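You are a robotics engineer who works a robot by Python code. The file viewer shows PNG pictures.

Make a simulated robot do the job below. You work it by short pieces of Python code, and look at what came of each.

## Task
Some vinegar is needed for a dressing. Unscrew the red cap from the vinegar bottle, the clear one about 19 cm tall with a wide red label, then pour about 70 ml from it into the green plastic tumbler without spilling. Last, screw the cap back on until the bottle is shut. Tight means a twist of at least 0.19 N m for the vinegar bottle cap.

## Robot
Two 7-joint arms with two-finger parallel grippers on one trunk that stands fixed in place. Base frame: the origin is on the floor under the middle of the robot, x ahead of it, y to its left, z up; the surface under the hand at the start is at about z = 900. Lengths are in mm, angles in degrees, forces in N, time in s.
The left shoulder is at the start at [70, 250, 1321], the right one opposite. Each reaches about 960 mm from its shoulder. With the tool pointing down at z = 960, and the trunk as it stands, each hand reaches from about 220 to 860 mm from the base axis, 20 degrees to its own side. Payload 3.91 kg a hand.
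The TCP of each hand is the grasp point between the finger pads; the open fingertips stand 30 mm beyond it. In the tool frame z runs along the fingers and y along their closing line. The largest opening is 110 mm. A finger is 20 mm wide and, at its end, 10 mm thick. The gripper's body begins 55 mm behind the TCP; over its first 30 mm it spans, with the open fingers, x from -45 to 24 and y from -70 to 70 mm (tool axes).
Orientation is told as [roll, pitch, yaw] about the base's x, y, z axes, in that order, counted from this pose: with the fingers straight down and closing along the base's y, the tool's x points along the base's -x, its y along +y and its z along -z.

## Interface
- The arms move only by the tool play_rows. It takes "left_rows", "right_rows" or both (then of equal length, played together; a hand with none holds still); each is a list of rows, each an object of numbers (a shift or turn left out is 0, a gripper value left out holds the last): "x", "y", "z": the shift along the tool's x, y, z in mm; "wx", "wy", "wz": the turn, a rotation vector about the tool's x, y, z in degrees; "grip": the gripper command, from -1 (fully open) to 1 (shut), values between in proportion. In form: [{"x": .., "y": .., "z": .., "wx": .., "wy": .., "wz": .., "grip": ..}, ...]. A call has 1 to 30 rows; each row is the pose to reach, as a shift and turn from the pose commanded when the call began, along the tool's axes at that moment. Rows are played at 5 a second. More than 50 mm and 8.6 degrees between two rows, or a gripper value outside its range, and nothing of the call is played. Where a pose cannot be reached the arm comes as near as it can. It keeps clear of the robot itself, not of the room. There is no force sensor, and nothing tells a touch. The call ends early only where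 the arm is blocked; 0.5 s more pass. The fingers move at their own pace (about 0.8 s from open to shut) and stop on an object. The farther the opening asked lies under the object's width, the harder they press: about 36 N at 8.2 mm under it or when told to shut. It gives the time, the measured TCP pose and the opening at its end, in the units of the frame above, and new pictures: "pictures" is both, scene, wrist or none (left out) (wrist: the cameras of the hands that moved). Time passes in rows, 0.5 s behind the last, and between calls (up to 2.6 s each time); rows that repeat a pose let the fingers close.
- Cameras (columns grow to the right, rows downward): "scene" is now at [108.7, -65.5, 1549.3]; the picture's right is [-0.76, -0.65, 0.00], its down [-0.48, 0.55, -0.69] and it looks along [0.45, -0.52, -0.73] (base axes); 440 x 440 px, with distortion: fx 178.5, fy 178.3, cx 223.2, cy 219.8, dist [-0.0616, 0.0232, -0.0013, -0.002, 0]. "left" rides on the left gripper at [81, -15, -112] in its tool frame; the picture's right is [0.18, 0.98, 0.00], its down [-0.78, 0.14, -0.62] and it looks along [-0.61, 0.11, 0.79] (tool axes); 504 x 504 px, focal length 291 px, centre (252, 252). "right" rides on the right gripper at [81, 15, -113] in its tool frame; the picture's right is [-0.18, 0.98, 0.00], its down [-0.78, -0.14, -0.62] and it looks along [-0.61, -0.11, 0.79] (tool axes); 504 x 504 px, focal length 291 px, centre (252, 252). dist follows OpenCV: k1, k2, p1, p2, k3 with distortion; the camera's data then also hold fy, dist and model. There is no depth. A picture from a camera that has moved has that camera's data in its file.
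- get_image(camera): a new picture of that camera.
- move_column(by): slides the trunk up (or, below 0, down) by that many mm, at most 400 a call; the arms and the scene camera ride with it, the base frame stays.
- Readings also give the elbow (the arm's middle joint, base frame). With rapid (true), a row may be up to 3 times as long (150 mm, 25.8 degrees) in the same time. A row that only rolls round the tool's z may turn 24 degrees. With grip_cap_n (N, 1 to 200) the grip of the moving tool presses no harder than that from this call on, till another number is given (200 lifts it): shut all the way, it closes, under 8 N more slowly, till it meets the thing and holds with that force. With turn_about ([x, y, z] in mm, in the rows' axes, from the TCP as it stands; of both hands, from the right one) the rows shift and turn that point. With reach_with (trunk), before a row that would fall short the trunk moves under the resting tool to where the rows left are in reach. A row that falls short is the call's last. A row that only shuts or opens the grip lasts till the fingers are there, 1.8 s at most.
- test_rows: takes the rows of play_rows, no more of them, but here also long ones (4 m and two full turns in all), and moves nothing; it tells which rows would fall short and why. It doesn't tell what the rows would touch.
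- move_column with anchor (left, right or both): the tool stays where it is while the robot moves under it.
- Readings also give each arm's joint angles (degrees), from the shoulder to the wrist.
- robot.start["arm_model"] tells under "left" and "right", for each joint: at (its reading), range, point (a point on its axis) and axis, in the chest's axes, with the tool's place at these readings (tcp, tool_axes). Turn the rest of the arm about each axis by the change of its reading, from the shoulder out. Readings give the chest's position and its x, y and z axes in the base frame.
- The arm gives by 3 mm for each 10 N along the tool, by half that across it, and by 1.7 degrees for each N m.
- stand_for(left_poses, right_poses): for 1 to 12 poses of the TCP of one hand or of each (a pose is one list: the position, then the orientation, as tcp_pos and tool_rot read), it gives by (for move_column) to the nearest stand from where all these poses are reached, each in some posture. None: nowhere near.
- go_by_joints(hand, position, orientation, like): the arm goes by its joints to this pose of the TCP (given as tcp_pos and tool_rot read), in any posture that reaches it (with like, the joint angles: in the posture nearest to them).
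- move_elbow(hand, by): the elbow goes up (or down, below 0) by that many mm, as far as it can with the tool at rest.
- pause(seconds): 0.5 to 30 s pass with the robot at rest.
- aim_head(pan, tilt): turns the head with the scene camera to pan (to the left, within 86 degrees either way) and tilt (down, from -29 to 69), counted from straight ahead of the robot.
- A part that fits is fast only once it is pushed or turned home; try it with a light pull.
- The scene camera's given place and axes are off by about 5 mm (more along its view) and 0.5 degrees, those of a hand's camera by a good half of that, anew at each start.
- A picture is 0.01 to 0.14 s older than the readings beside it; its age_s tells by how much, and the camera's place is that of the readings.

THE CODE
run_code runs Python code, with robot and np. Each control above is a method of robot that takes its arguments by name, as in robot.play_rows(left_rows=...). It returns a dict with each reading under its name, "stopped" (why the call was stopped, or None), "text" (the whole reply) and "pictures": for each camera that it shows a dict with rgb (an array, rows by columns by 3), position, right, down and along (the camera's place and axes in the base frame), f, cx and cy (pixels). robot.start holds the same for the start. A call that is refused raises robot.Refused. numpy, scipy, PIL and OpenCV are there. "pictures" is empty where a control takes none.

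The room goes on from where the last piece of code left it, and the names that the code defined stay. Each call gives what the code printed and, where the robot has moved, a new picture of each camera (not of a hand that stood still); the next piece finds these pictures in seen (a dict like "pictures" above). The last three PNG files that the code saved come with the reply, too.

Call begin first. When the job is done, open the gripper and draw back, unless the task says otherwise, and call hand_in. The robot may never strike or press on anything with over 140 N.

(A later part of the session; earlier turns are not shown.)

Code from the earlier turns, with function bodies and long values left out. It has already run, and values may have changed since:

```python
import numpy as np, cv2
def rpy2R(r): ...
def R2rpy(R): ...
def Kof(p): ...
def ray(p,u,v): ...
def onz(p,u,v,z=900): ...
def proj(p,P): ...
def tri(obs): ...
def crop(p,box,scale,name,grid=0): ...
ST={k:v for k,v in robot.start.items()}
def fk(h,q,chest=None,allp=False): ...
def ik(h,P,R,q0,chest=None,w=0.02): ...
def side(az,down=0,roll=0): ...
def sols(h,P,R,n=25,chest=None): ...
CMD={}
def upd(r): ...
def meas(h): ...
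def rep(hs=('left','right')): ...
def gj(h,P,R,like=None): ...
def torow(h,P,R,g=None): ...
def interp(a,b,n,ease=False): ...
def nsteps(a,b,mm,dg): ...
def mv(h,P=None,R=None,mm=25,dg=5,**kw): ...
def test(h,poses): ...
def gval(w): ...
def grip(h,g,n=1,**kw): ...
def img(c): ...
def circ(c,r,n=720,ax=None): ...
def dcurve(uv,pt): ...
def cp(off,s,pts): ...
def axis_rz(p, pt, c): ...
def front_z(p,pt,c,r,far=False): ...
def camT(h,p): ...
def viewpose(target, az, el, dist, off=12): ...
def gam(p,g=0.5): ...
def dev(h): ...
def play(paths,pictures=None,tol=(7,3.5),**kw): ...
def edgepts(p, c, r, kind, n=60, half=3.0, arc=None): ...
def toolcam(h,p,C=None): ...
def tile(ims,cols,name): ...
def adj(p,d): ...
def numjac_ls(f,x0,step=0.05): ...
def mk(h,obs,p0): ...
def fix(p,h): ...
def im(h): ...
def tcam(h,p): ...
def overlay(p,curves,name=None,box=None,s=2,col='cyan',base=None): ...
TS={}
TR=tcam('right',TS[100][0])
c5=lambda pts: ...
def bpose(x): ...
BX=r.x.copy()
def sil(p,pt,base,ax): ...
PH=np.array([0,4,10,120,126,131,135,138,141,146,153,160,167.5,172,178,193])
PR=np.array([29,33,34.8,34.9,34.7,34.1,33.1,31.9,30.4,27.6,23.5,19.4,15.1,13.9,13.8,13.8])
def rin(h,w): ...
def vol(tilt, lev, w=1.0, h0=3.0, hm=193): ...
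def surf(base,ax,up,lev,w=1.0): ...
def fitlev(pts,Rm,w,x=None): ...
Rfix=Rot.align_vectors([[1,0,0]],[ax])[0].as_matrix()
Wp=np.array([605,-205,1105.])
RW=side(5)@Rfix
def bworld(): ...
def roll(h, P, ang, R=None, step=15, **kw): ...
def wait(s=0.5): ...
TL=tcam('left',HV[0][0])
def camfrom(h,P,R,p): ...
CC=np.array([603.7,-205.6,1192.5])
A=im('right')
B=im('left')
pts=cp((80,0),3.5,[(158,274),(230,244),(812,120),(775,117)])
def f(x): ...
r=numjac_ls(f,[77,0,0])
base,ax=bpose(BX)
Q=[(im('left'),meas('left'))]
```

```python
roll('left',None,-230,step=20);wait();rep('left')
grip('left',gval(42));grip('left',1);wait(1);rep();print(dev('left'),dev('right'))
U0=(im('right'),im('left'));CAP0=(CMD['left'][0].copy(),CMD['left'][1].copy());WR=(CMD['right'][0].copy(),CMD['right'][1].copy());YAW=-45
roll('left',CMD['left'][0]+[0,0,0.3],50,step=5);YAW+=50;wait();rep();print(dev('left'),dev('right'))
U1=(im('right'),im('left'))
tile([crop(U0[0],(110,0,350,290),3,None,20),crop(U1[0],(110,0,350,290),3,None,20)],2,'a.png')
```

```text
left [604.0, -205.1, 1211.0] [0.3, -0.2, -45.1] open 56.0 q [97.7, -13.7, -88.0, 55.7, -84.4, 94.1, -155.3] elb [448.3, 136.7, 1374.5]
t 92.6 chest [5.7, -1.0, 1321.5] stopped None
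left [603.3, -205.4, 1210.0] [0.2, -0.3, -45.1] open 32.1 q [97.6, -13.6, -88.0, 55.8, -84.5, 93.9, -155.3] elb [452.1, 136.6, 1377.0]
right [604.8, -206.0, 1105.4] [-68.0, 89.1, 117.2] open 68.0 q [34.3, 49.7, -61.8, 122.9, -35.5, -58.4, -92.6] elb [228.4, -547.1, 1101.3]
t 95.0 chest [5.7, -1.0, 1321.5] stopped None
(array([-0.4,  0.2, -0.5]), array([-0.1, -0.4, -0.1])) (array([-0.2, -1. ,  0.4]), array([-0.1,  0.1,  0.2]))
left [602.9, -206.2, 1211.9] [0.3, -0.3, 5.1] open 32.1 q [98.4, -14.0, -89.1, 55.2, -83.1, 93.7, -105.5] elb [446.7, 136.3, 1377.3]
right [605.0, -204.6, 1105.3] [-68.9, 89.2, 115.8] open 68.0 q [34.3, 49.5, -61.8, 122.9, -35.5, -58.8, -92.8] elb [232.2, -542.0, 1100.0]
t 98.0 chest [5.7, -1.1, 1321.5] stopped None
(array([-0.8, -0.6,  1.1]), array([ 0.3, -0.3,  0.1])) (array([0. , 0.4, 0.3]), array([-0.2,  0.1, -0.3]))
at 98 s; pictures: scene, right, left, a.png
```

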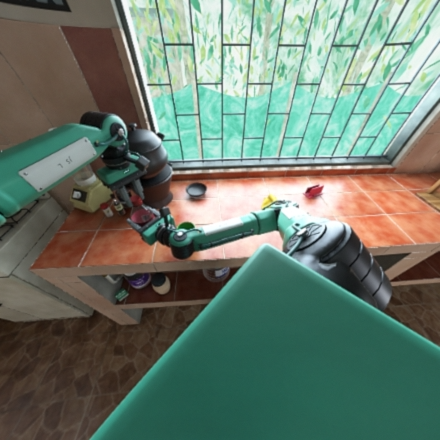

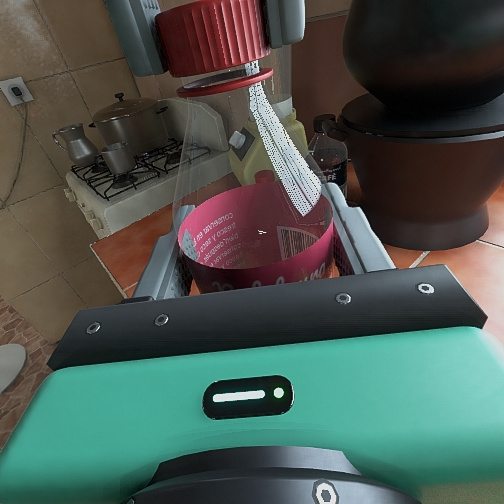

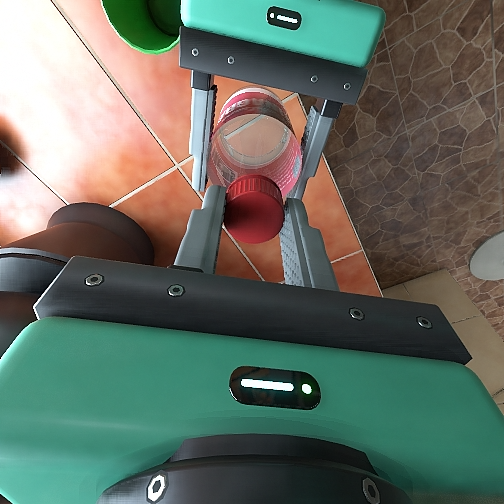

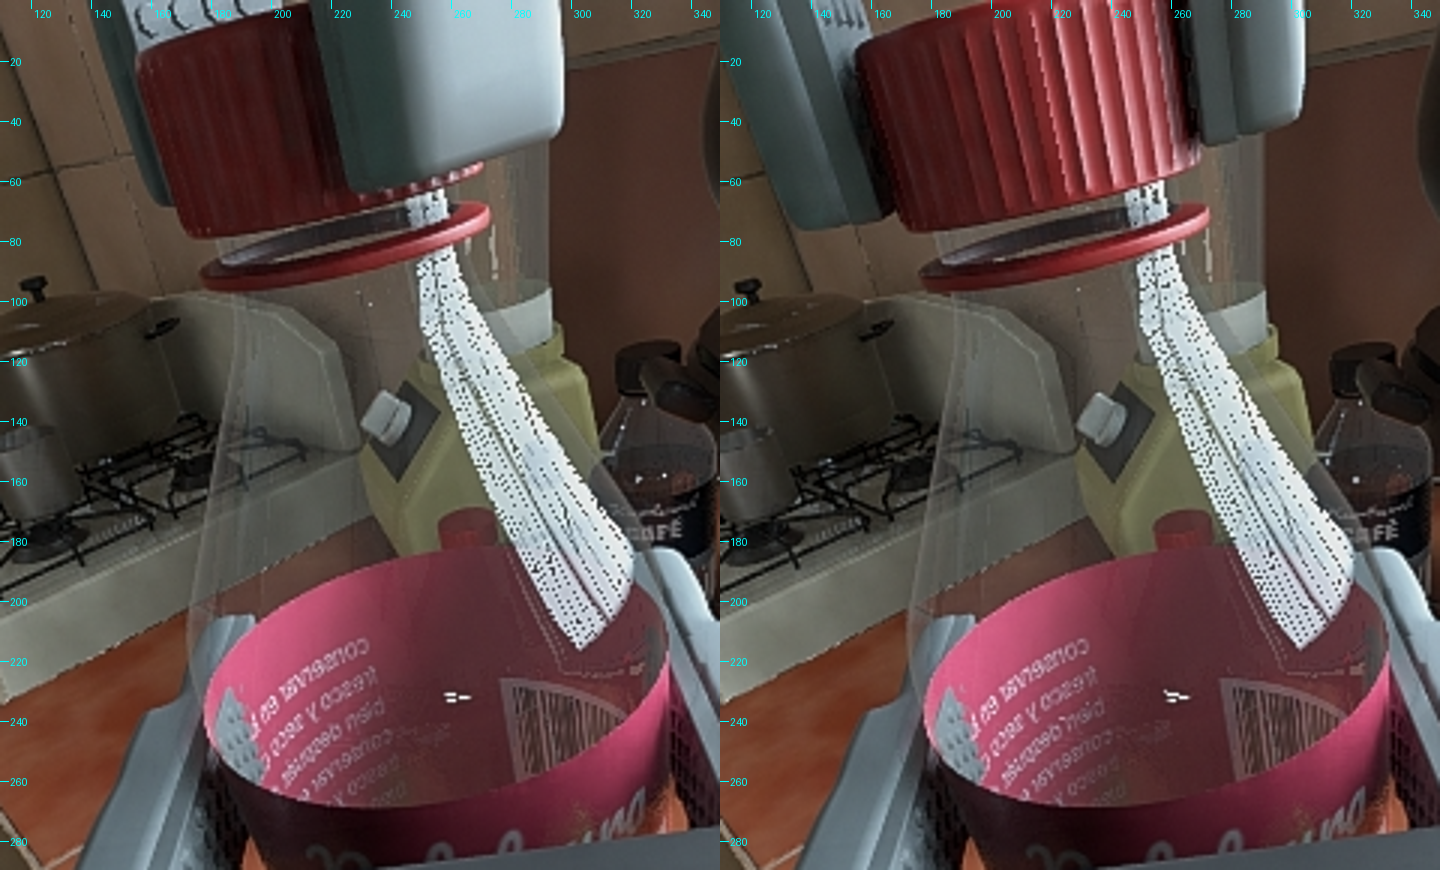

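```python
U=[U0,U1]
for a in(90,90,80):
    roll('left',CMD['left'][0]+[0,0,a*3.2/360],a,step=8);YAW+=a;wait();print(YAW,dev('left'),dev('right'),ST['left_opening'],ST['left_joint angles'][6])
    U.append((im('right'),im('left')))
tile([crop(u[0],(130,0,310,120),4,None,10) for u in U],2,'a.png')
```

```text
95 (array([ 0. , -1.2,  1. ]), array([0.1, 0.2, 0. ])) (array([ 0.5,  0.2, -0.4]), array([-0.1, -0.1, -0.3])) 32.1 -16.0
185 (array([-1.7,  0.1, -0.5]), array([0., 0., 0.])) (array([ 0.3,  0.6, -0.6]), array([-0.3, -0.1, -0. ])) 32.1 73.5
265 (array([-0.4,  0. ,  0.2]), array([-0.1, -0.1, -0.3])) (array([ 0.3,  0.6, -0.2]), array([-0. ,  0.1, -0.3])) 32.1 152.2
at 107 s; pictures: scene, right, left, a.png
```

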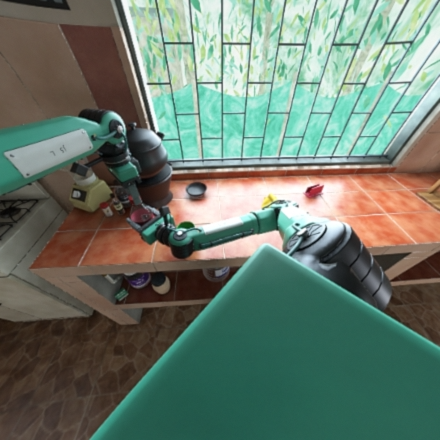

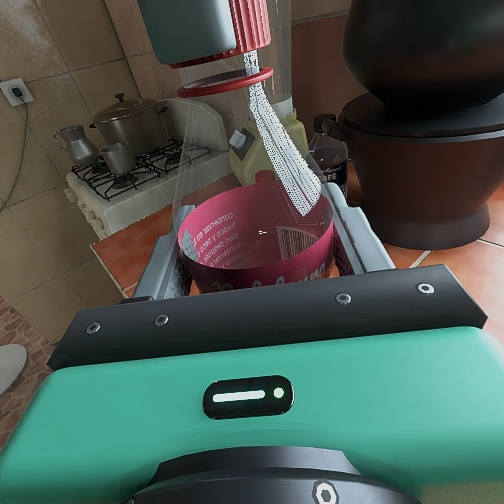

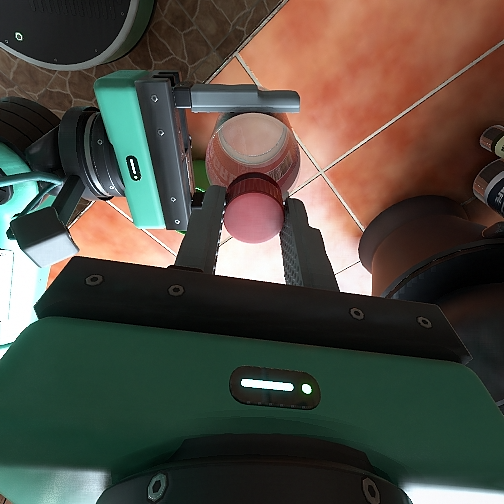

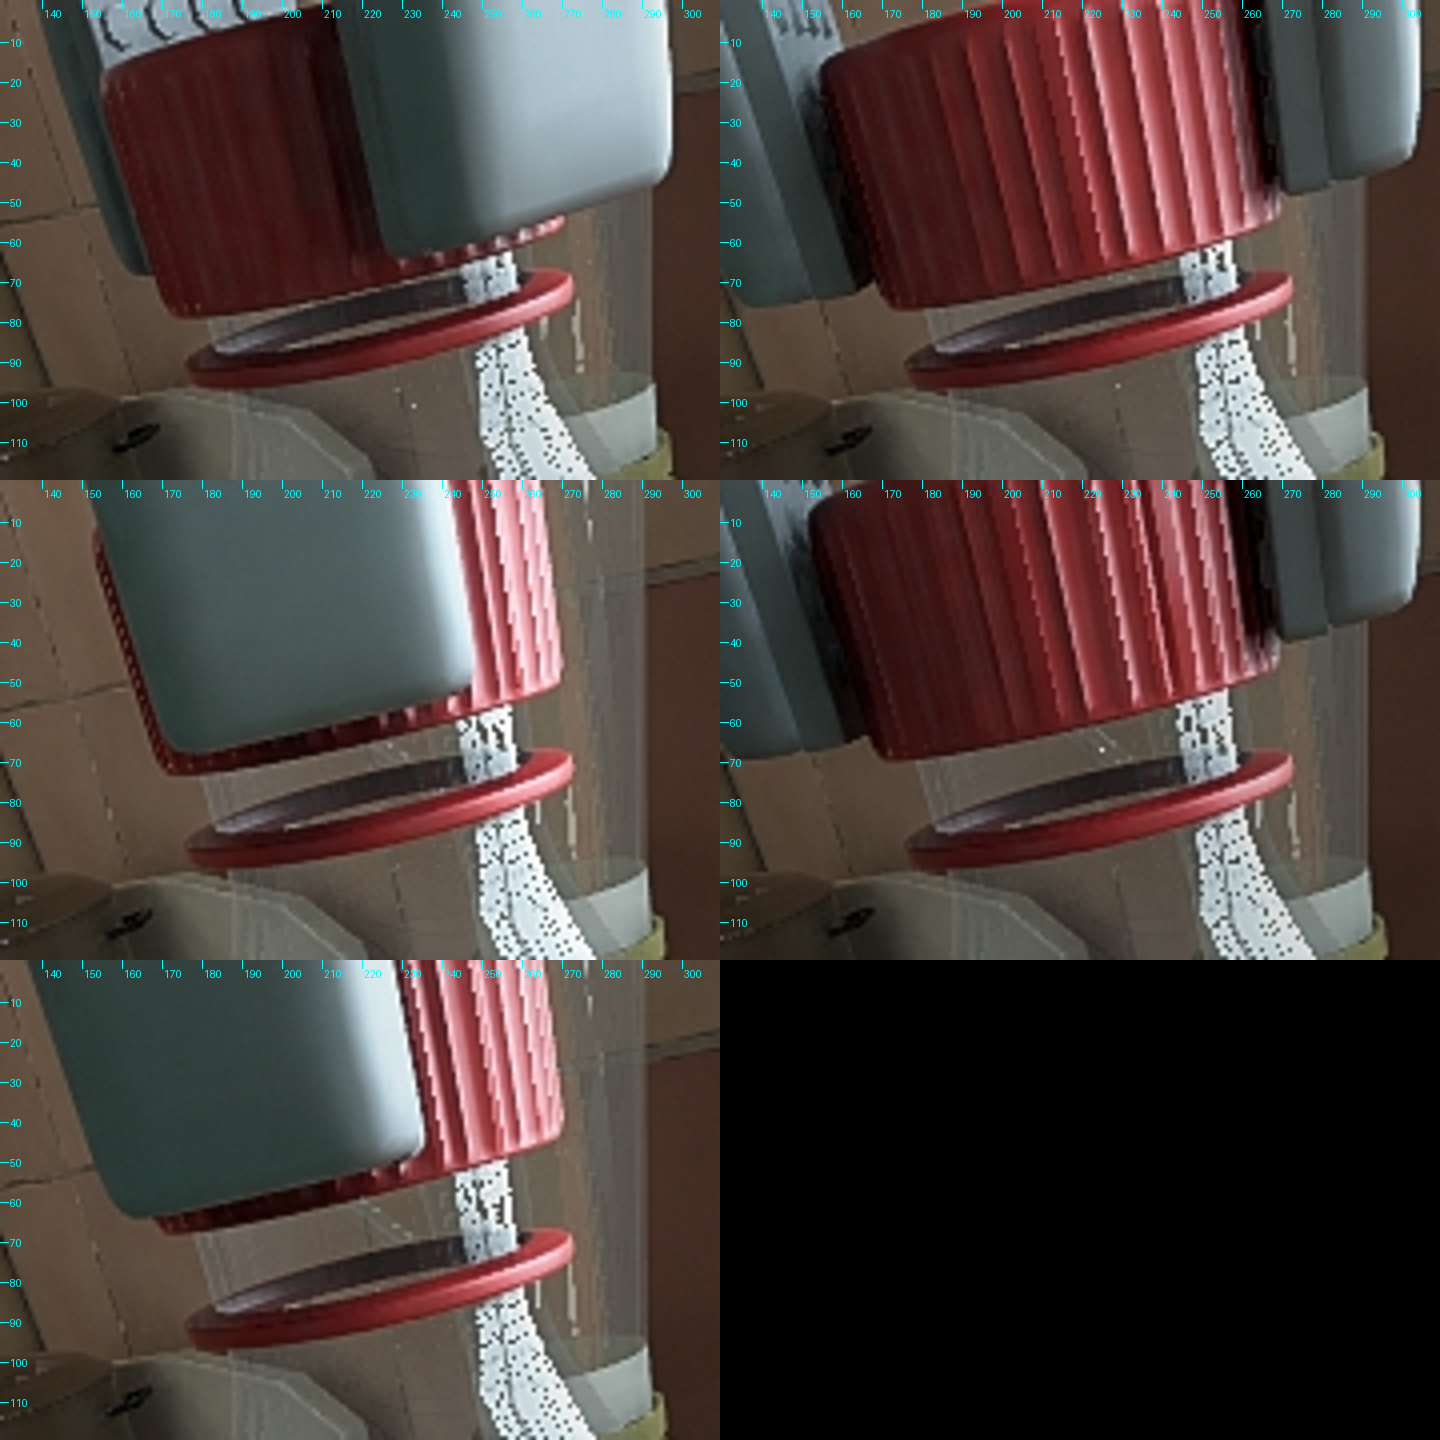

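```python
CAP1=(CMD['left'][0].copy(),CMD['left'][1].copy())
mv('left',CMD['left'][0]+[0,0,3],mm=1.5);wait();print(dev('left'),dev('right'),ST['left_opening'])
U.append((im('right'),im('left')))
tile([crop(u[0],(130,0,310,120),4,None,10) for u in U[-2:]],2,'a.png')
```

```text
(array([ 0.5, -1.4, -1. ]), array([-0.1, -0.1, -0.3])) (array([ 0.3,  0.5, -0.1]), array([ 0. ,  0.1, -0.4])) 32.1
at 108 s; pictures: scene, a.png
```

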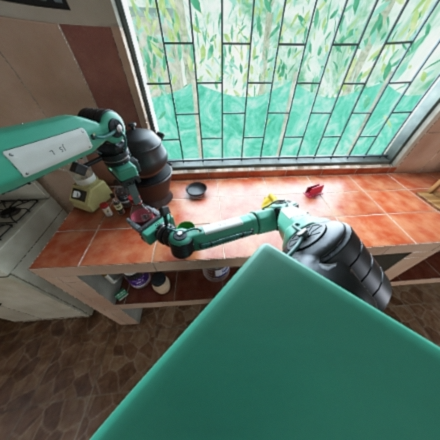

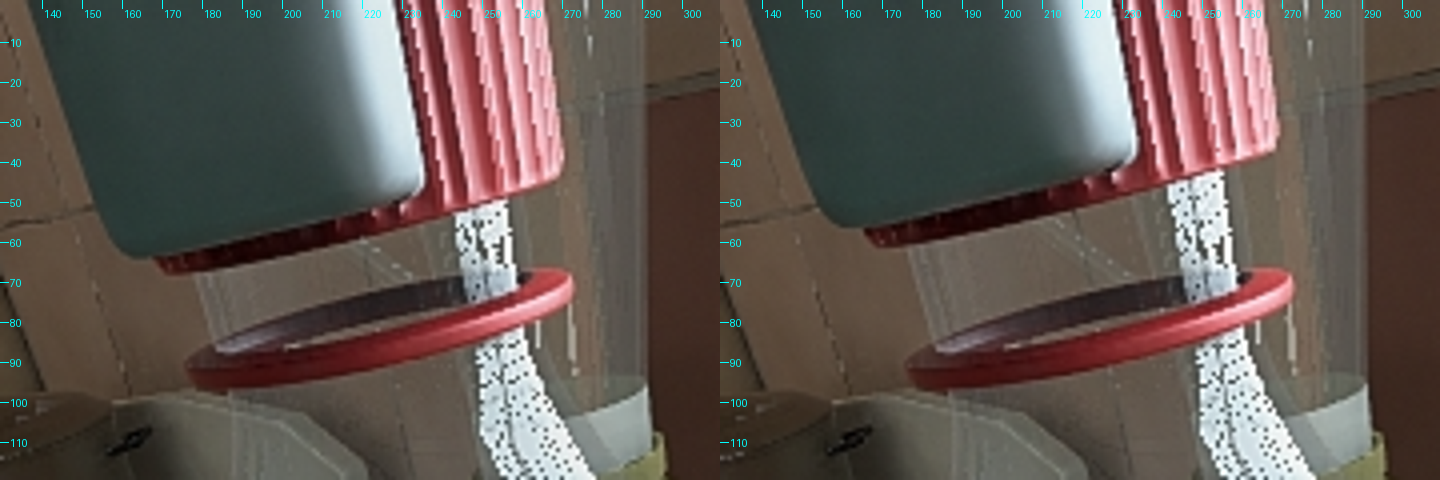

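```python
REF={}
for dz in(8,14,30):
    mv('left',CAP1[0]+[0,0,dz],mm=3);wait();REF[dz]=(im('right'),im('left'),meas('left'),meas('right'));print(dev('left'),ST['left_opening'])
qCAP=list(ST['left_joint angles']);qWR=list(ST['right_joint angles'])
tile([crop(REF[k][0],(130,0,310,120),4,None,10) for k in REF]+[crop(REF[30][1],(170,130,350,250),4,None,10)],2,'a.png')
```

```text
(array([ 0.5,  0.1, -1. ]), array([-0.1, -0.1, -0.3])) 32.1
(array([ 0.5, -1. , -0.6]), array([-0.1, -0.1, -0.3])) 32.1
(array([ 1.2, -0.1,  0.3]), array([-0.1, -0.1, -0.3])) 32.1
at 113 s; pictures: scene, left, a.png
```

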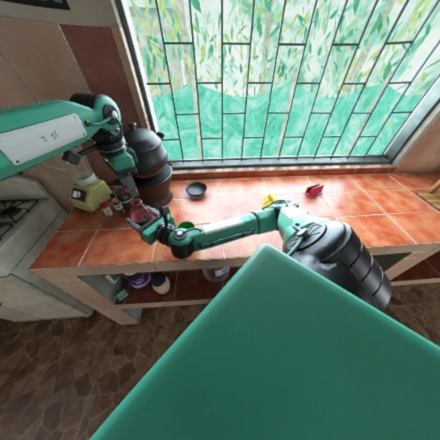

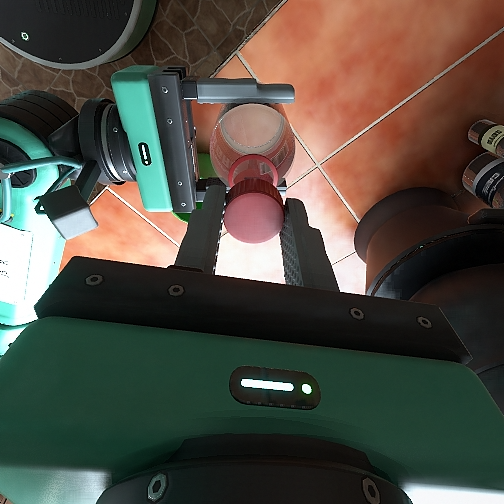

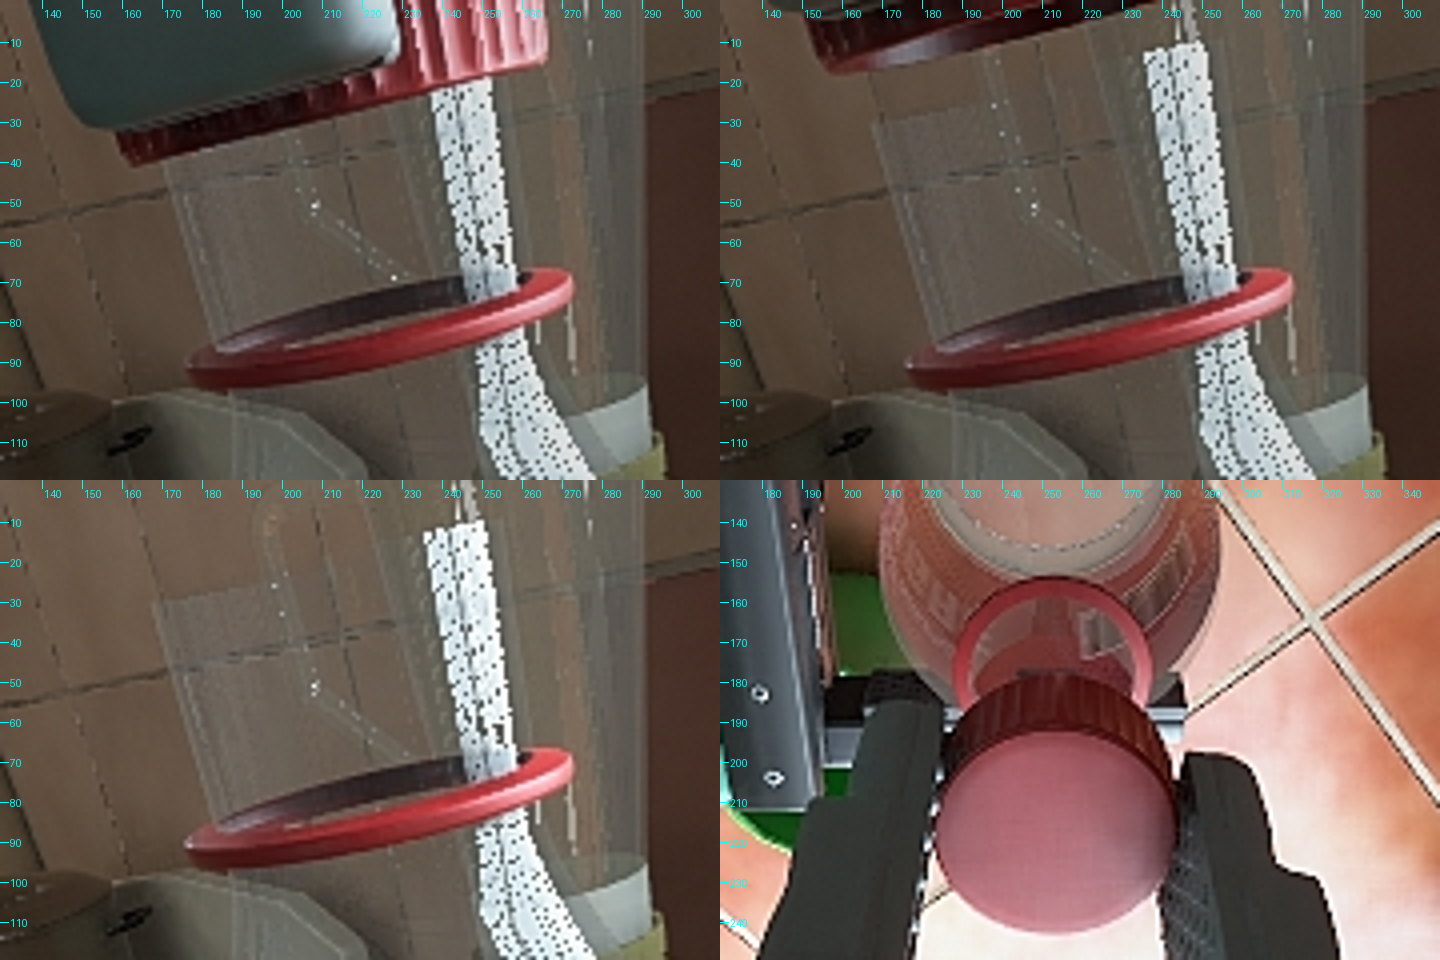

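```python
print('mouth',np.array(sil(TR,(168,30.5),*bpose(BX))),np.array(sil(TR,(251,9),*bpose(BX))))
C0=np.array([532.5,-319.5,900.]);HM=191.7;AZ=0
base,ax=bpose(BX)
LIPT=base+ax*HM+Rfix.T@np.array([0,-13.5,0])
def pourpose(t,lip):
    R=side(AZ,0,-t)@Rfix
    return np.array(lip,float)-R@LIPT,R
LIP=C0+[0,-10,121]
def clear(P,R):
    pts=np.concatenate([circ(base+ax*h,max(np.interp(h,PH,PR),17.2 if 173<h<177 else 0),36,ax) for h in np.arange(0,192,2.)])
    W_=P+pts@R.T;rr=np.linalg.norm(W_[:,:2]-C0[:2],axis=1)
    return np.hypot(np.maximum(rr-37.2,0),np.maximum(W_[:,2]-1005.5,0)).min(),W_[:,2].min()
KEY=[(0,LIP+[0,-110,160]),(30,LIP+[0,-65,120]),(55,LIP+[0,-25,65]),(72,LIP+[0,-5,22]),(82,LIP+[0,0,5]),(88,LIP),(98,LIP)]
for t,l in KEY: print(t,pourpose(t,l)[0],np.array(clear(*pourpose(t,l))))
mv('left',CMD['left'][0]+[0,0,30],mm=15)
mv('left',[560,-50,1300],mm=25)
roll('left',None,-175,step=15);rep('left')
test('right',[(Wp+[0,0,50],RW)]+[pourpose(*k) for k in KEY])
PV,RV=viewpose(C0+[0,0,35],-90,60,270,17);print(PV,PV+30*RV[:,2])
test('left',[(PV+[0,60,100],RV),(PV,RV)])
```

```text
mouth [ 13.3 191.6] [ 12.9 191.9]
0 [ 532.4 -453.1 1095.4] [ 61.5 989.3]
30 [ 532.4 -449.  1073.7] [ 79.1 967.2]
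55 [ 532.4 -432.4 1048.1] [ 45.9 962.4]
72 [ 532.4 -420.1 1029.5] [ 19.3 966.5]
82 [ 532.4 -416.1 1027.5] [ 10.2 979.6]
88 [ 532.4 -415.5 1031.6] [  9.5 993.4]
98 [ 532.4 -412.3 1046.4] [  14.  1009.1]
left [561.2, -50.1, 1300.3] [0.0, 0.5, 90.0] open 32.1 q [103.2, 10.3, -82.0, 85.5, -77.7, 100.7, -12.8] elb [454.7, 303.0, 1415.9]
t 118.8 chest [4.6, -1.7, 1322.3] stopped None
every row is in reach
[ 517.6 -210.3 1033.8] [ 517.6 -232.2 1013.3]
left hand would fall short: row 2 (row 2: the arm would meet the other arm; short by 15.0 mm and 0.0 degrees; the last pose is in reach with the trunk moved by 50.0 mm; with reach_with the robot looks for a place from which the rows are in reach)
at 119 s; pictures: scene, left
```

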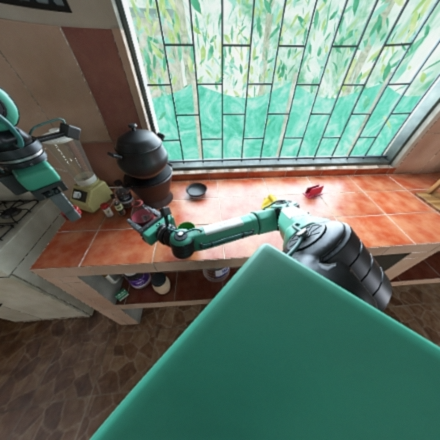

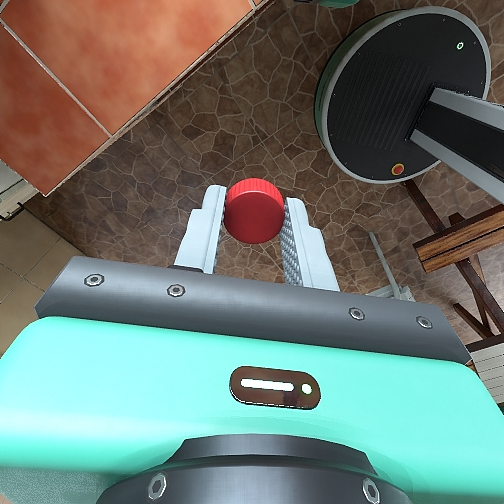

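```python
mv('right',Wp+[0,0,55],RW,mm=12)
P_,R_=pourpose(*KEY[0])
mv('right',P_+[0,0,65],R_,mm=15,dg=3)
mv('right',P_,R_,mm=12);rep('right')
if ST['right_elbow'][2]<1180:
    upd(robot.move_elbow(hand='right',by=80));rep('right');print(dev('right'))
test('left',[(PV+[0,60,100],RV),(PV,RV)])
mv('left',PV+[0,60,100],RV,mm=22,dg=4)
mv('left',PV,RV,mm=15);wait();rep();print(dev('left'),dev('right'))
E0=im('left')
overlay(E0,[circ(C0+[0,0,105.3],37.1,50),circ(C0+[0,0,6],26.8,40)],'a.png',(150,10,350,210),5,base=gam(E0,.6))
```

```text
right [532.7, -452.8, 1096.0] [-77.4, 88.8, 102.5] open 68.0 q [17.5, 87.1, -56.4, 123.0, -55.0, -49.9, -48.3] elb [92.7, -649.5, 1290.8]
t 125.7 chest [3.7, -3.1, 1322.4] stopped None
every row is in reach
left [518.1, -210.0, 1034.6] [-0.3, 47.3, 89.7] open 32.1 q [66.2, 9.1, -84.6, 91.1, -104.0, 45.0, -13.6] elb [436.6, 292.3, 1159.4]
right [532.6, -452.8, 1096.4] [-77.1, 88.8, 102.8] open 68.0 q [17.7, 87.3, -56.3, 123.3, -54.7, -49.8, -48.5] elb [92.7, -649.8, 1290.3]
t 131.0 chest [5.2, -1.9, 1321.0] stopped None
(array([0.5, 0.3, 0.8]), array([-0.3, -0.2, -0.1])) (array([0.2, 0.3, 1. ]), array([ 0.3,  0.1, -0.1]))
at 131 s; pictures: scene, right, left, a.png
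```

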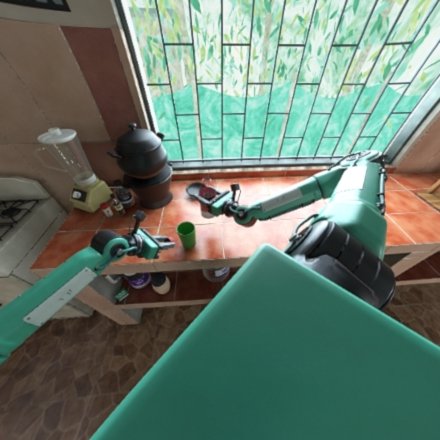

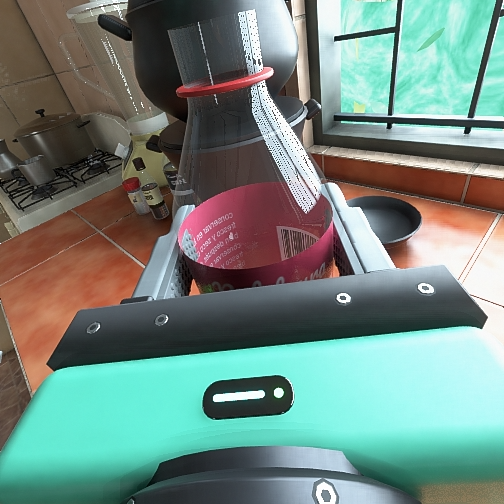

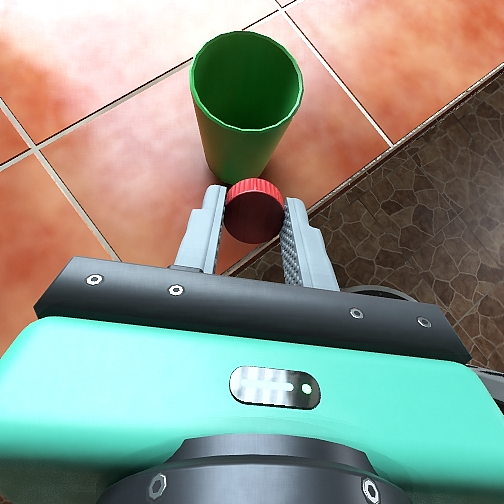

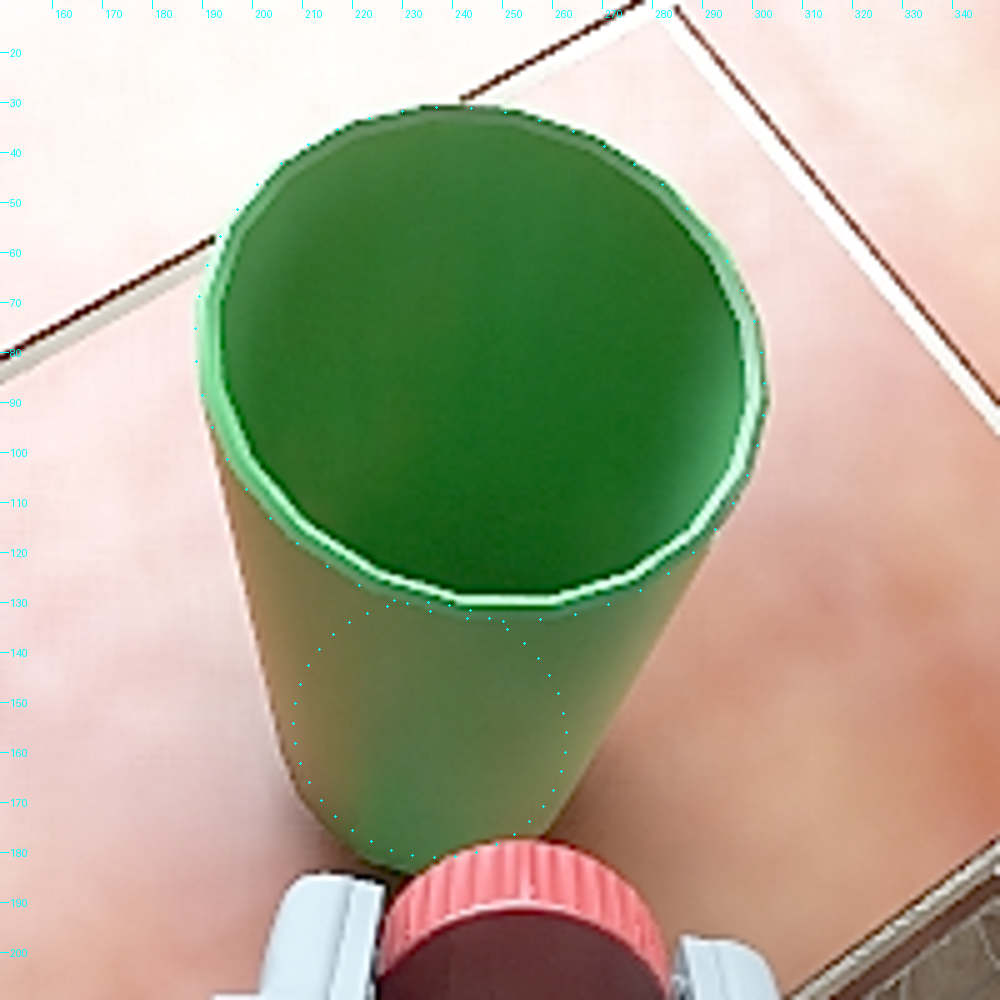

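```python
PV,RV=viewpose(C0+[0,0,35],-90,67,290,17);print(PV,PV+30*RV[:,2])
mv('left',PV,RV,mm=10,dg=2);wait()
E0=im('left')
def keypath(keys,dg=3):
    out=[]
    for (t0,l0),(t1,l1) in zip(keys[:-1],keys[1:]):
        n=max(1,int(np.ceil(abs(t1-t0)/dg)),int(np.ceil(np.linalg.norm(l1-l0)/10)))
        out+=[pourpose(t0+(t1-t0)*i/n,l0+(l1-l0)*i/n) for i in range(1,n+1)]
    return out
pp=keypath(KEY[:4],4)+keypath(KEY[3:5],2)
print(min(clear(*p)[0] for p in pp))
play({'right':pp});wait(1.5);rep();print(dev('right'))
A=im('right');B=im('left');PS={82:(A,B,meas('right'))}
def lipw():
    P,R=meas('right');return P+R@LIPT
print('lip',lipw(),LIP)
bw,aw=bworld()
overlay(B,[circ(C0+[0,0,105.3],37.1,50),circ(bw+aw*HM,13.5,30,aw),circ(bw+aw*175,17.1,30,aw)],'a.png',(150,0,350,200),5,base=gam(B,.7))
overlay(A,[circ(C0+[0,0,105.3],37.1,80)],'b.png',(0,0,340,290),3)
```

```text
[ 517.6 -215.3 1064.8] [ 517.6 -234.6 1041.8]
10.18097476718963
left [517.6, -215.4, 1063.7] [-0.3, 40.4, 89.8] open 32.1 q [71.9, 6.4, -84.8, 91.0, -102.8, 53.1, -8.6] elb [451.3, 277.6, 1196.2]
right [532.4, -414.1, 1027.4] [90.0, 9.2, -90.2] open 68.0 q [22.2, 77.5, -66.7, 119.0, -59.7, -55.0, -133.4] elb [119.6, -637.7, 1224.2]
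t 139.4 chest [5.3, -3.0, 1317.2] stopped None
(array([ 0. ,  2. , -0.1]), array([ 0.3, -0. ,  0. ]))
lip [ 532.5 -327.5 1026.3] [ 532.5 -329.5 1021. ]
at 139 s; pictures: scene, right, left, a.png, b.png
```

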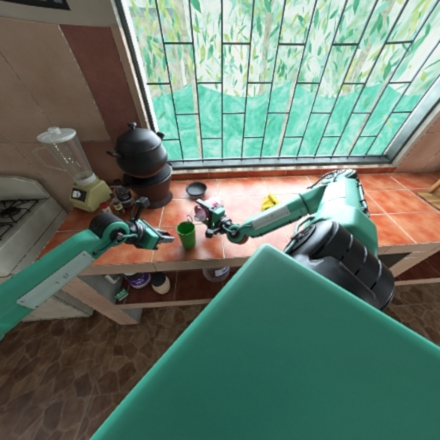

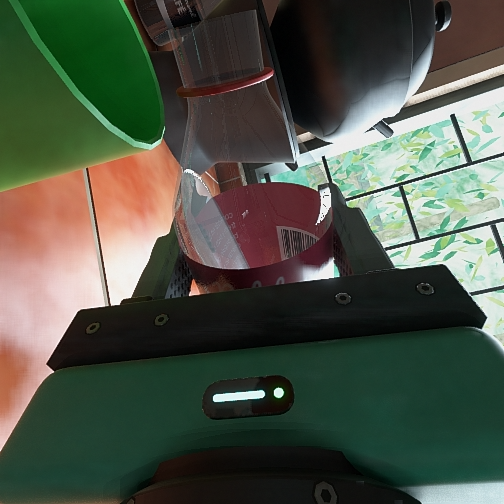

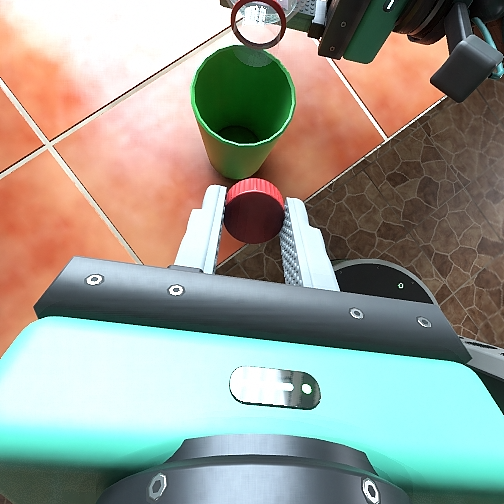

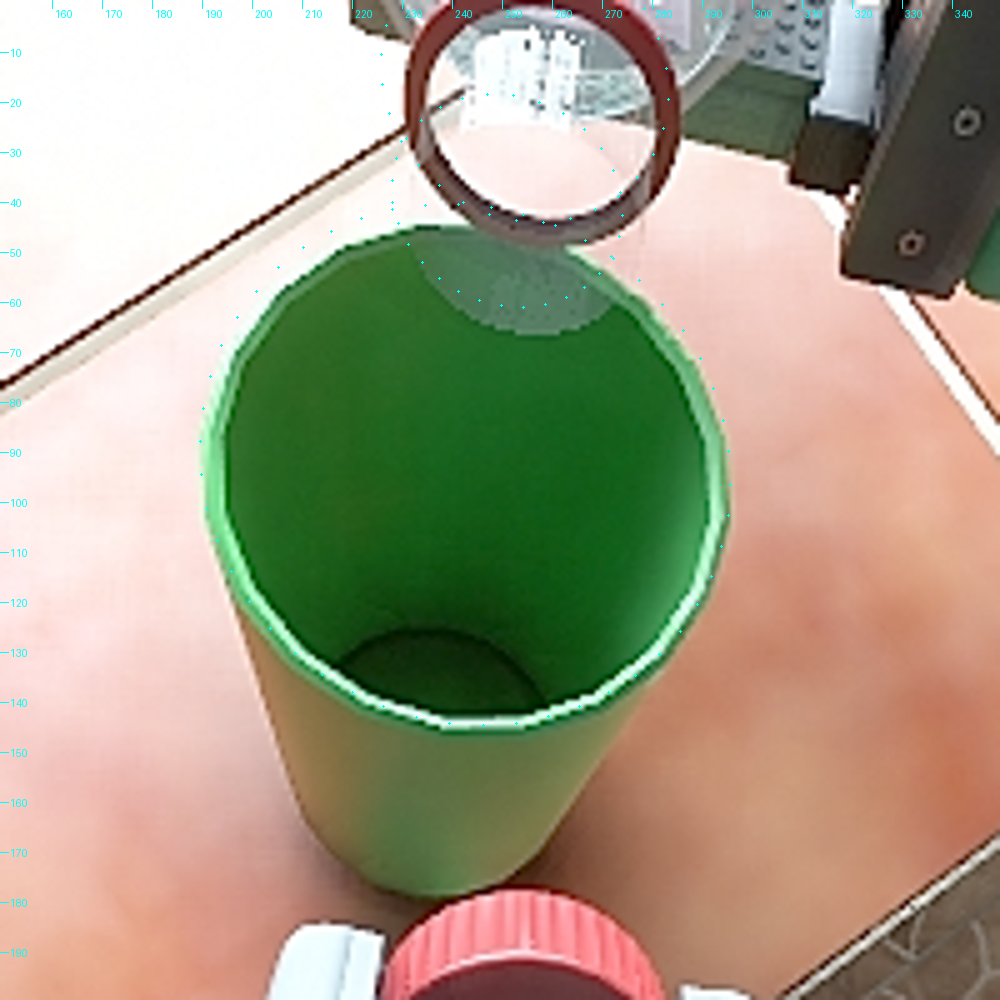

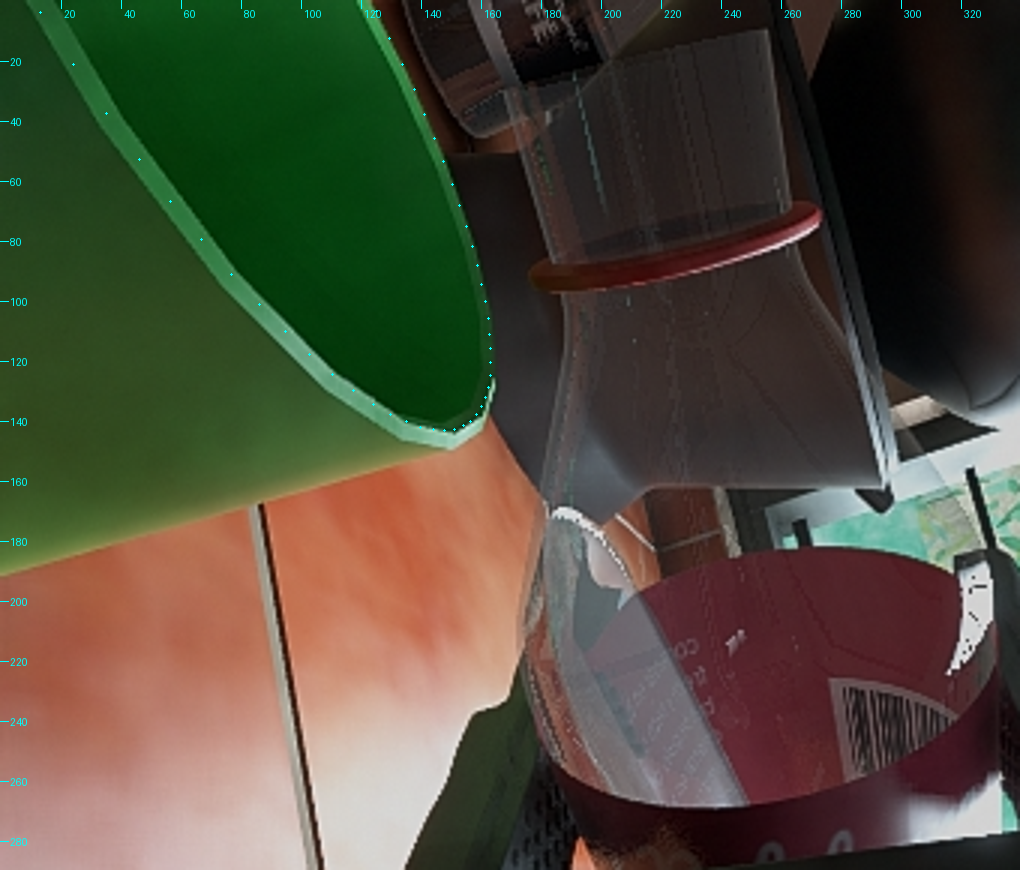

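```python
LIP=C0+[2,-11,120];TT=82
def tilt_to(t,dg=0.5,**kw):
    global TT
    n=max(1,int(np.ceil(abs(t-TT)/dg)))
    play({'right':[pourpose(TT+(t-TT)*i/n,LIP) for i in range(1,n+1)]},**kw);TT=t
def tiltnow(): return np.degrees(np.arccos(bworld()[1][2]))
def snap(k):
    PS[k]=(im('right'),im('left'),meas('right'));print(k,'t',ST['clock'],'tilt %.2f'%tiltnow(),'lip',lipw())
play({'right':keypath([KEY[4],(88,LIP)],1)});TT=88;wait(2);snap(88)
tilt_to(92,0.4);snap('92a');wait(2);snap('92b')
tile([crop(gam(PS[k][0],.7),(100,0,340,290),2.6,None,20) for k in(88,'92a','92b')]+[crop(gam(PS[k][1],.6),(180,10,310,165),4.8,None,10) for k in(88,'92a','92b')],3,'a.png')
```

```text
88 t 143.0 tilt 87.89 lip [ 534.1 -330.7 1021.2]
92a t 145.1 tilt 91.49 lip [ 533.7 -330.5 1021. ]
92b t 147.4 tilt 91.49 lip [ 533.8 -330.7 1021.1]
at 147 s; pictures: scene, right, a.png
```

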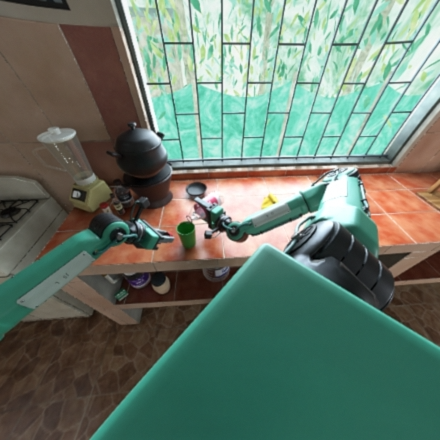

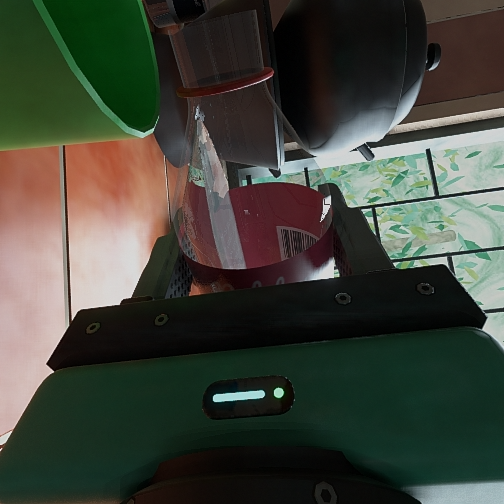

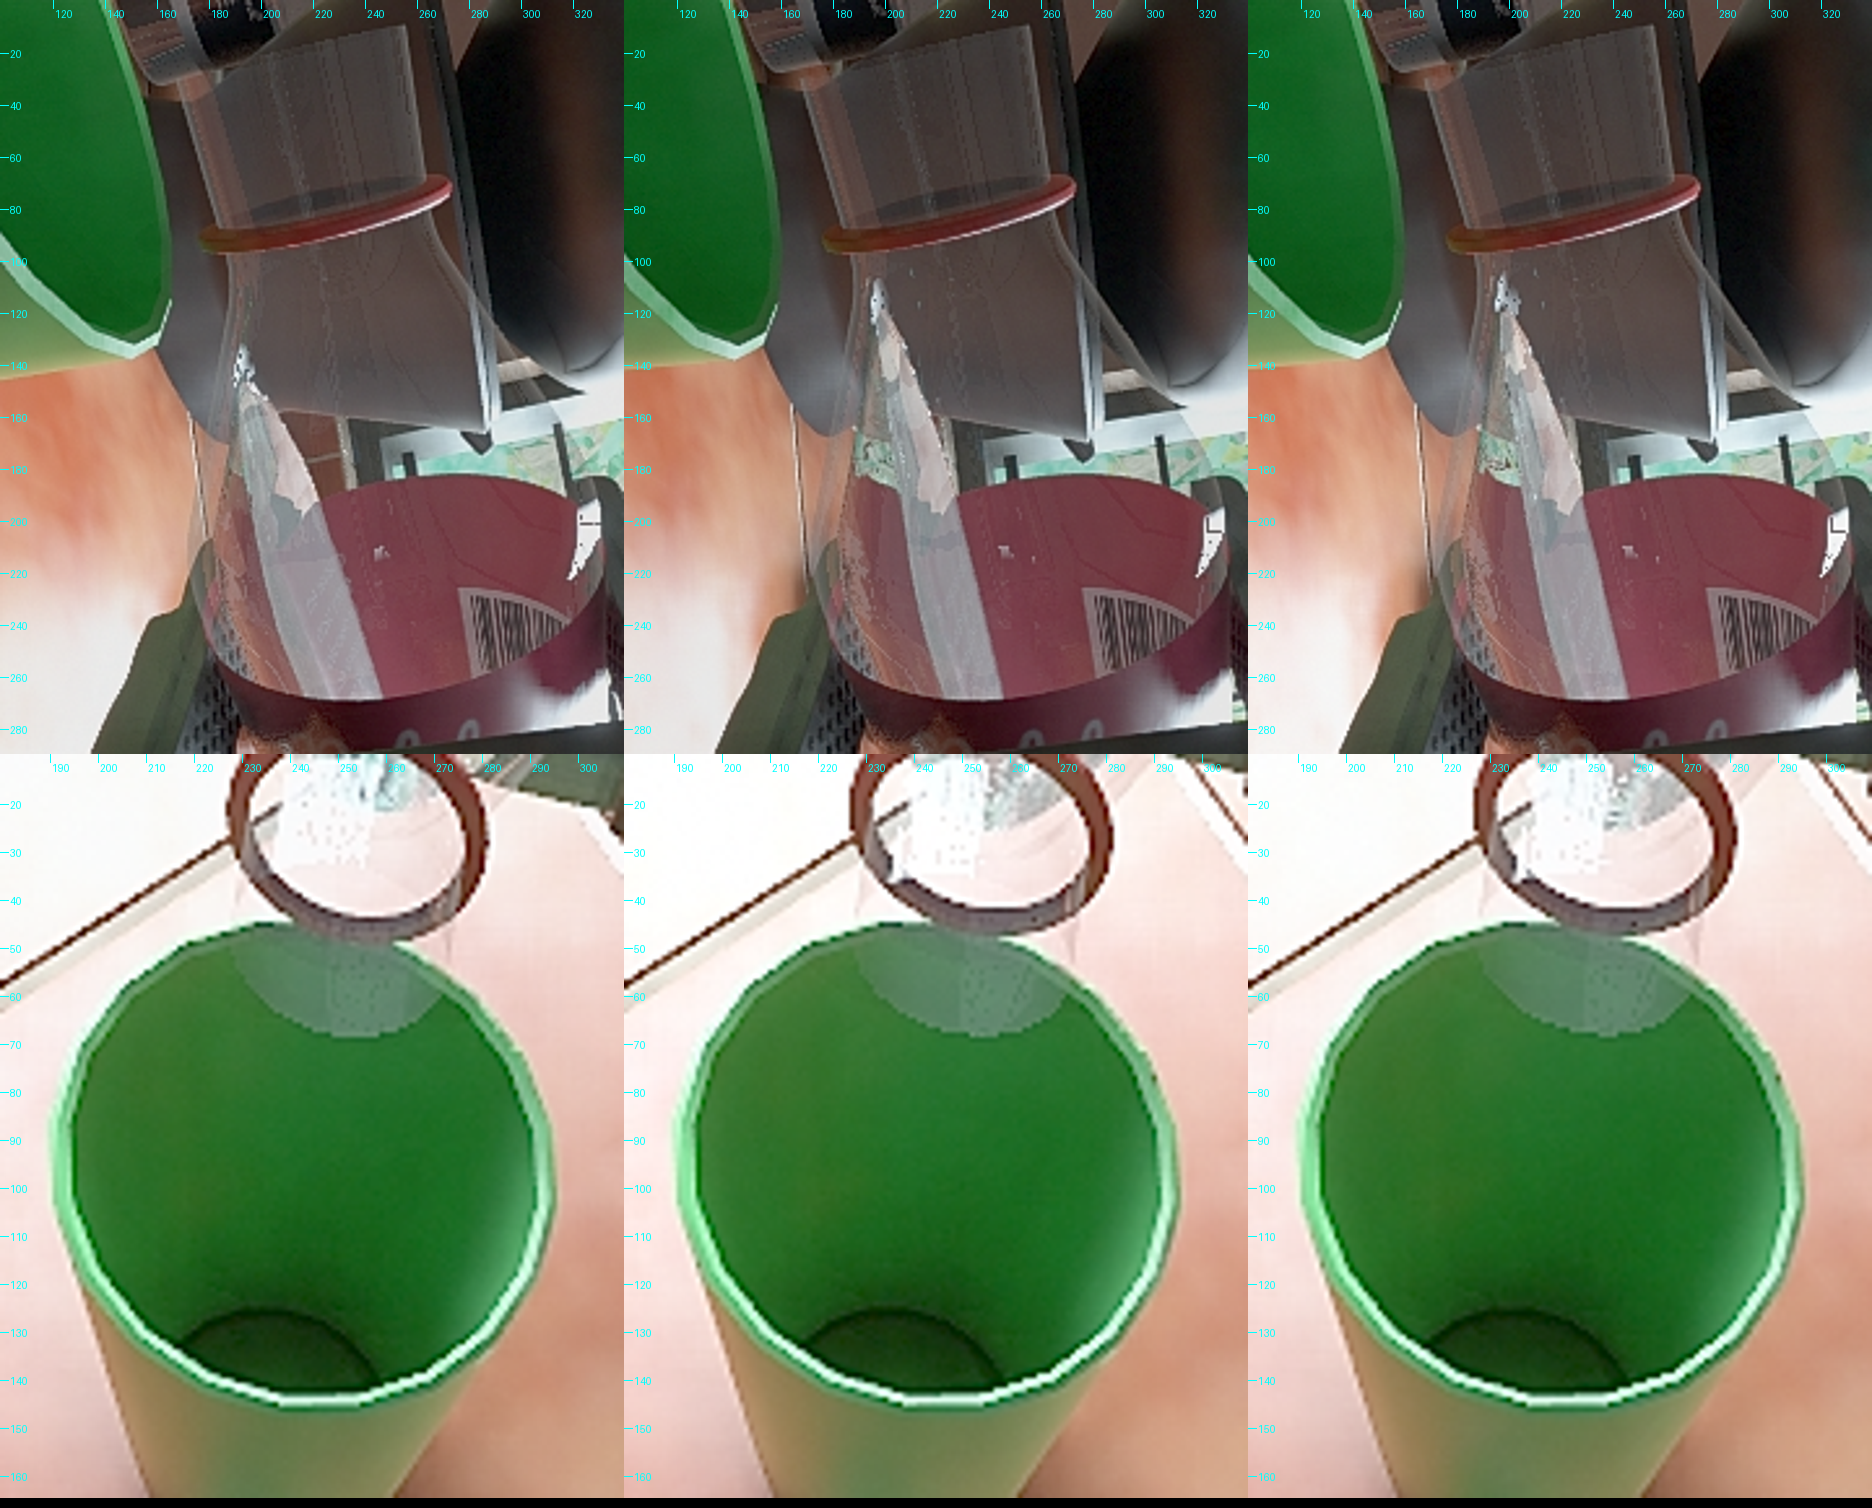

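```python
from scipy.ndimage import gaussian_filter, map_coordinates
def faredge(p,rows=range(204,256,4)):
    I=gaussian_filter(p['rgb'].astype(float),(0.8,0.7,0));G=(I[...,1]+I[...,2])/2/(I[...,0]+1);pts=[]
    for v in rows:
        us=np.arange(192,262);g=-np.gradient(G[v,us]);j=g[1:-1].argmax()+1
        d=(g[j-1]-g[j+1])/(2*(g[j-1]-2*g[j]+g[j+1]));pts.append(np.array([us[j]+d,v]))
    pts=np.array(pts)
    from scipy.stats import theilslopes
    s,b,_,_=theilslopes(pts[:,0],pts[:,1]);ok=np.abs(pts[:,0]-s*pts[:,1]-b)<1.2
    return list(pts[ok])
def bvol(p,Rm,w=2.0):
    pts=faredge(p);t,l,v,rs=fitlev(pts,Rm,w);return round(t,2),round(v,1),len(pts),round(float(np.std(rs)),2)
for a in (85,92,100): print(a,bvol(TS[a][0],TS[a][1][1]))
for k in PS: print(k,bvol(PS[k][0],PS[k][2][1]))
for w in (1.5,2,2.5):
    print(w,[(t,round(vol(t,HM*np.cos(np.radians(t))-(13.7-w)*np.sin(np.radians(t)),w),1)) for t in (91,91.5,92,93,94,95,96,97,98)])
def cupvol(z,z0=905.5): 
    zz=np.linspace(z0,z,200);return np.trapezoid(np.pi*(26.85+(zz-906)*(34.4-26.85)/99.4)**2,zz)/1000
print([(z,round(cupvol(z),1)) for z in range(915,945,3)])
```

```text
85 (np.float64(85.89), np.float64(113.3), 13, 0.11)
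92 (np.float64(92.89), np.float64(115.3), 13, 0.06)
100 (np.float64(100.69), np.float64(140.7), 13, 0.18)
82 (np.float64(81.69), np.float64(0.0), 0, nan)
88 (np.float64(87.89), np.float64(108.5), 13, 0.36)
92a (np.float64(91.49), np.float64(107.1), 13, 0.17)
92b (np.float64(91.49), np.float64(109.7), 13, 0.11)
1.5 [(91, np.float64(117.4)), (91.5, np.float64(108.6)), (92, np.float64(100.0)), (93, np.float64(83.3)), (94, np.float64(67.7)), (95, np.float64(53.4)), (96, np.float64(40.7)), (97, np.float64(30.4)), (98, np.float64(22.7))]
2 [(91, np.float64(116.3)), (91.5, np.float64(107.6)), (92, np.float64(99.1)), (93, np.float64(82.6)), (94, np.float64(67.1)), (95, np.float64(52.9)), (96, np.float64(40.3)), (97, np.float64(30.1)), (98, np.float64(22.5))]
2.5 [(91, np.float64(115.2)), (91.5, np.float64(106.6)), (92, np.float64(98.1)), (93, np.float64(81.8)), (94, np.float64(66.5)), (95, np.float64(52.4)), (96, np.float64(39.9)), (97, np.float64(29.8)), (98, np.float64(22.3))]
[(915, np.float64(22.0)), (918, np.float64(29.2)), (921, np.float64(36.6)), (924, np.float64(44.0)), (927, np.float64(51.6)), (930, np.float64(59.3)), (933, np.float64(67.1)), (936, np.float64(75.0)), (939, np.float64(83.1)), (942, np.float64(91.3))]
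at 147 s; pictures: none, as the robot has not moved
```

```python
def snap(k):
    PS[k]=(im('right'),im('left'),meas('right'))
    try: b=bvol(PS[k][0],PS[k][2][1])
    except Exception as e: b=e
    print(k,'t',ST['clock'],'tilt %.2f'%tiltnow(),'lip',lipw(),[float(x) for x in b] if isinstance(b,tuple) else b)
def show(ks): tile([crop(gam(PS[k][0],.7),(100,0,340,290),2.6,None,20) for k in ks]+[crop(gam(PS[k][1],.6),(180,10,310,165),4.8,None,10) for k in ks],len(ks),'a.png')
tilt_to(94.2,0.3);snap('94a');wait(2);snap('94b');wait(3);snap('94c')
show(['94a','94b','94c'])
```

```text
94a t 149.4 tilt 94.09 lip [ 535.3 -331.3 1020.2] [94.09, 112.9, 13.0, 0.1]
94b t 152.2 tilt 93.99 lip [ 535.5 -331.3 1020.5] [93.99, 101.2, 13.0, 0.13]
94c t 155.9 tilt 93.99 lip [ 535.5 -331.3 1020.5] [93.99, 97.0, 13.0, 0.2]
at 156 s; pictures: scene, a.png
```

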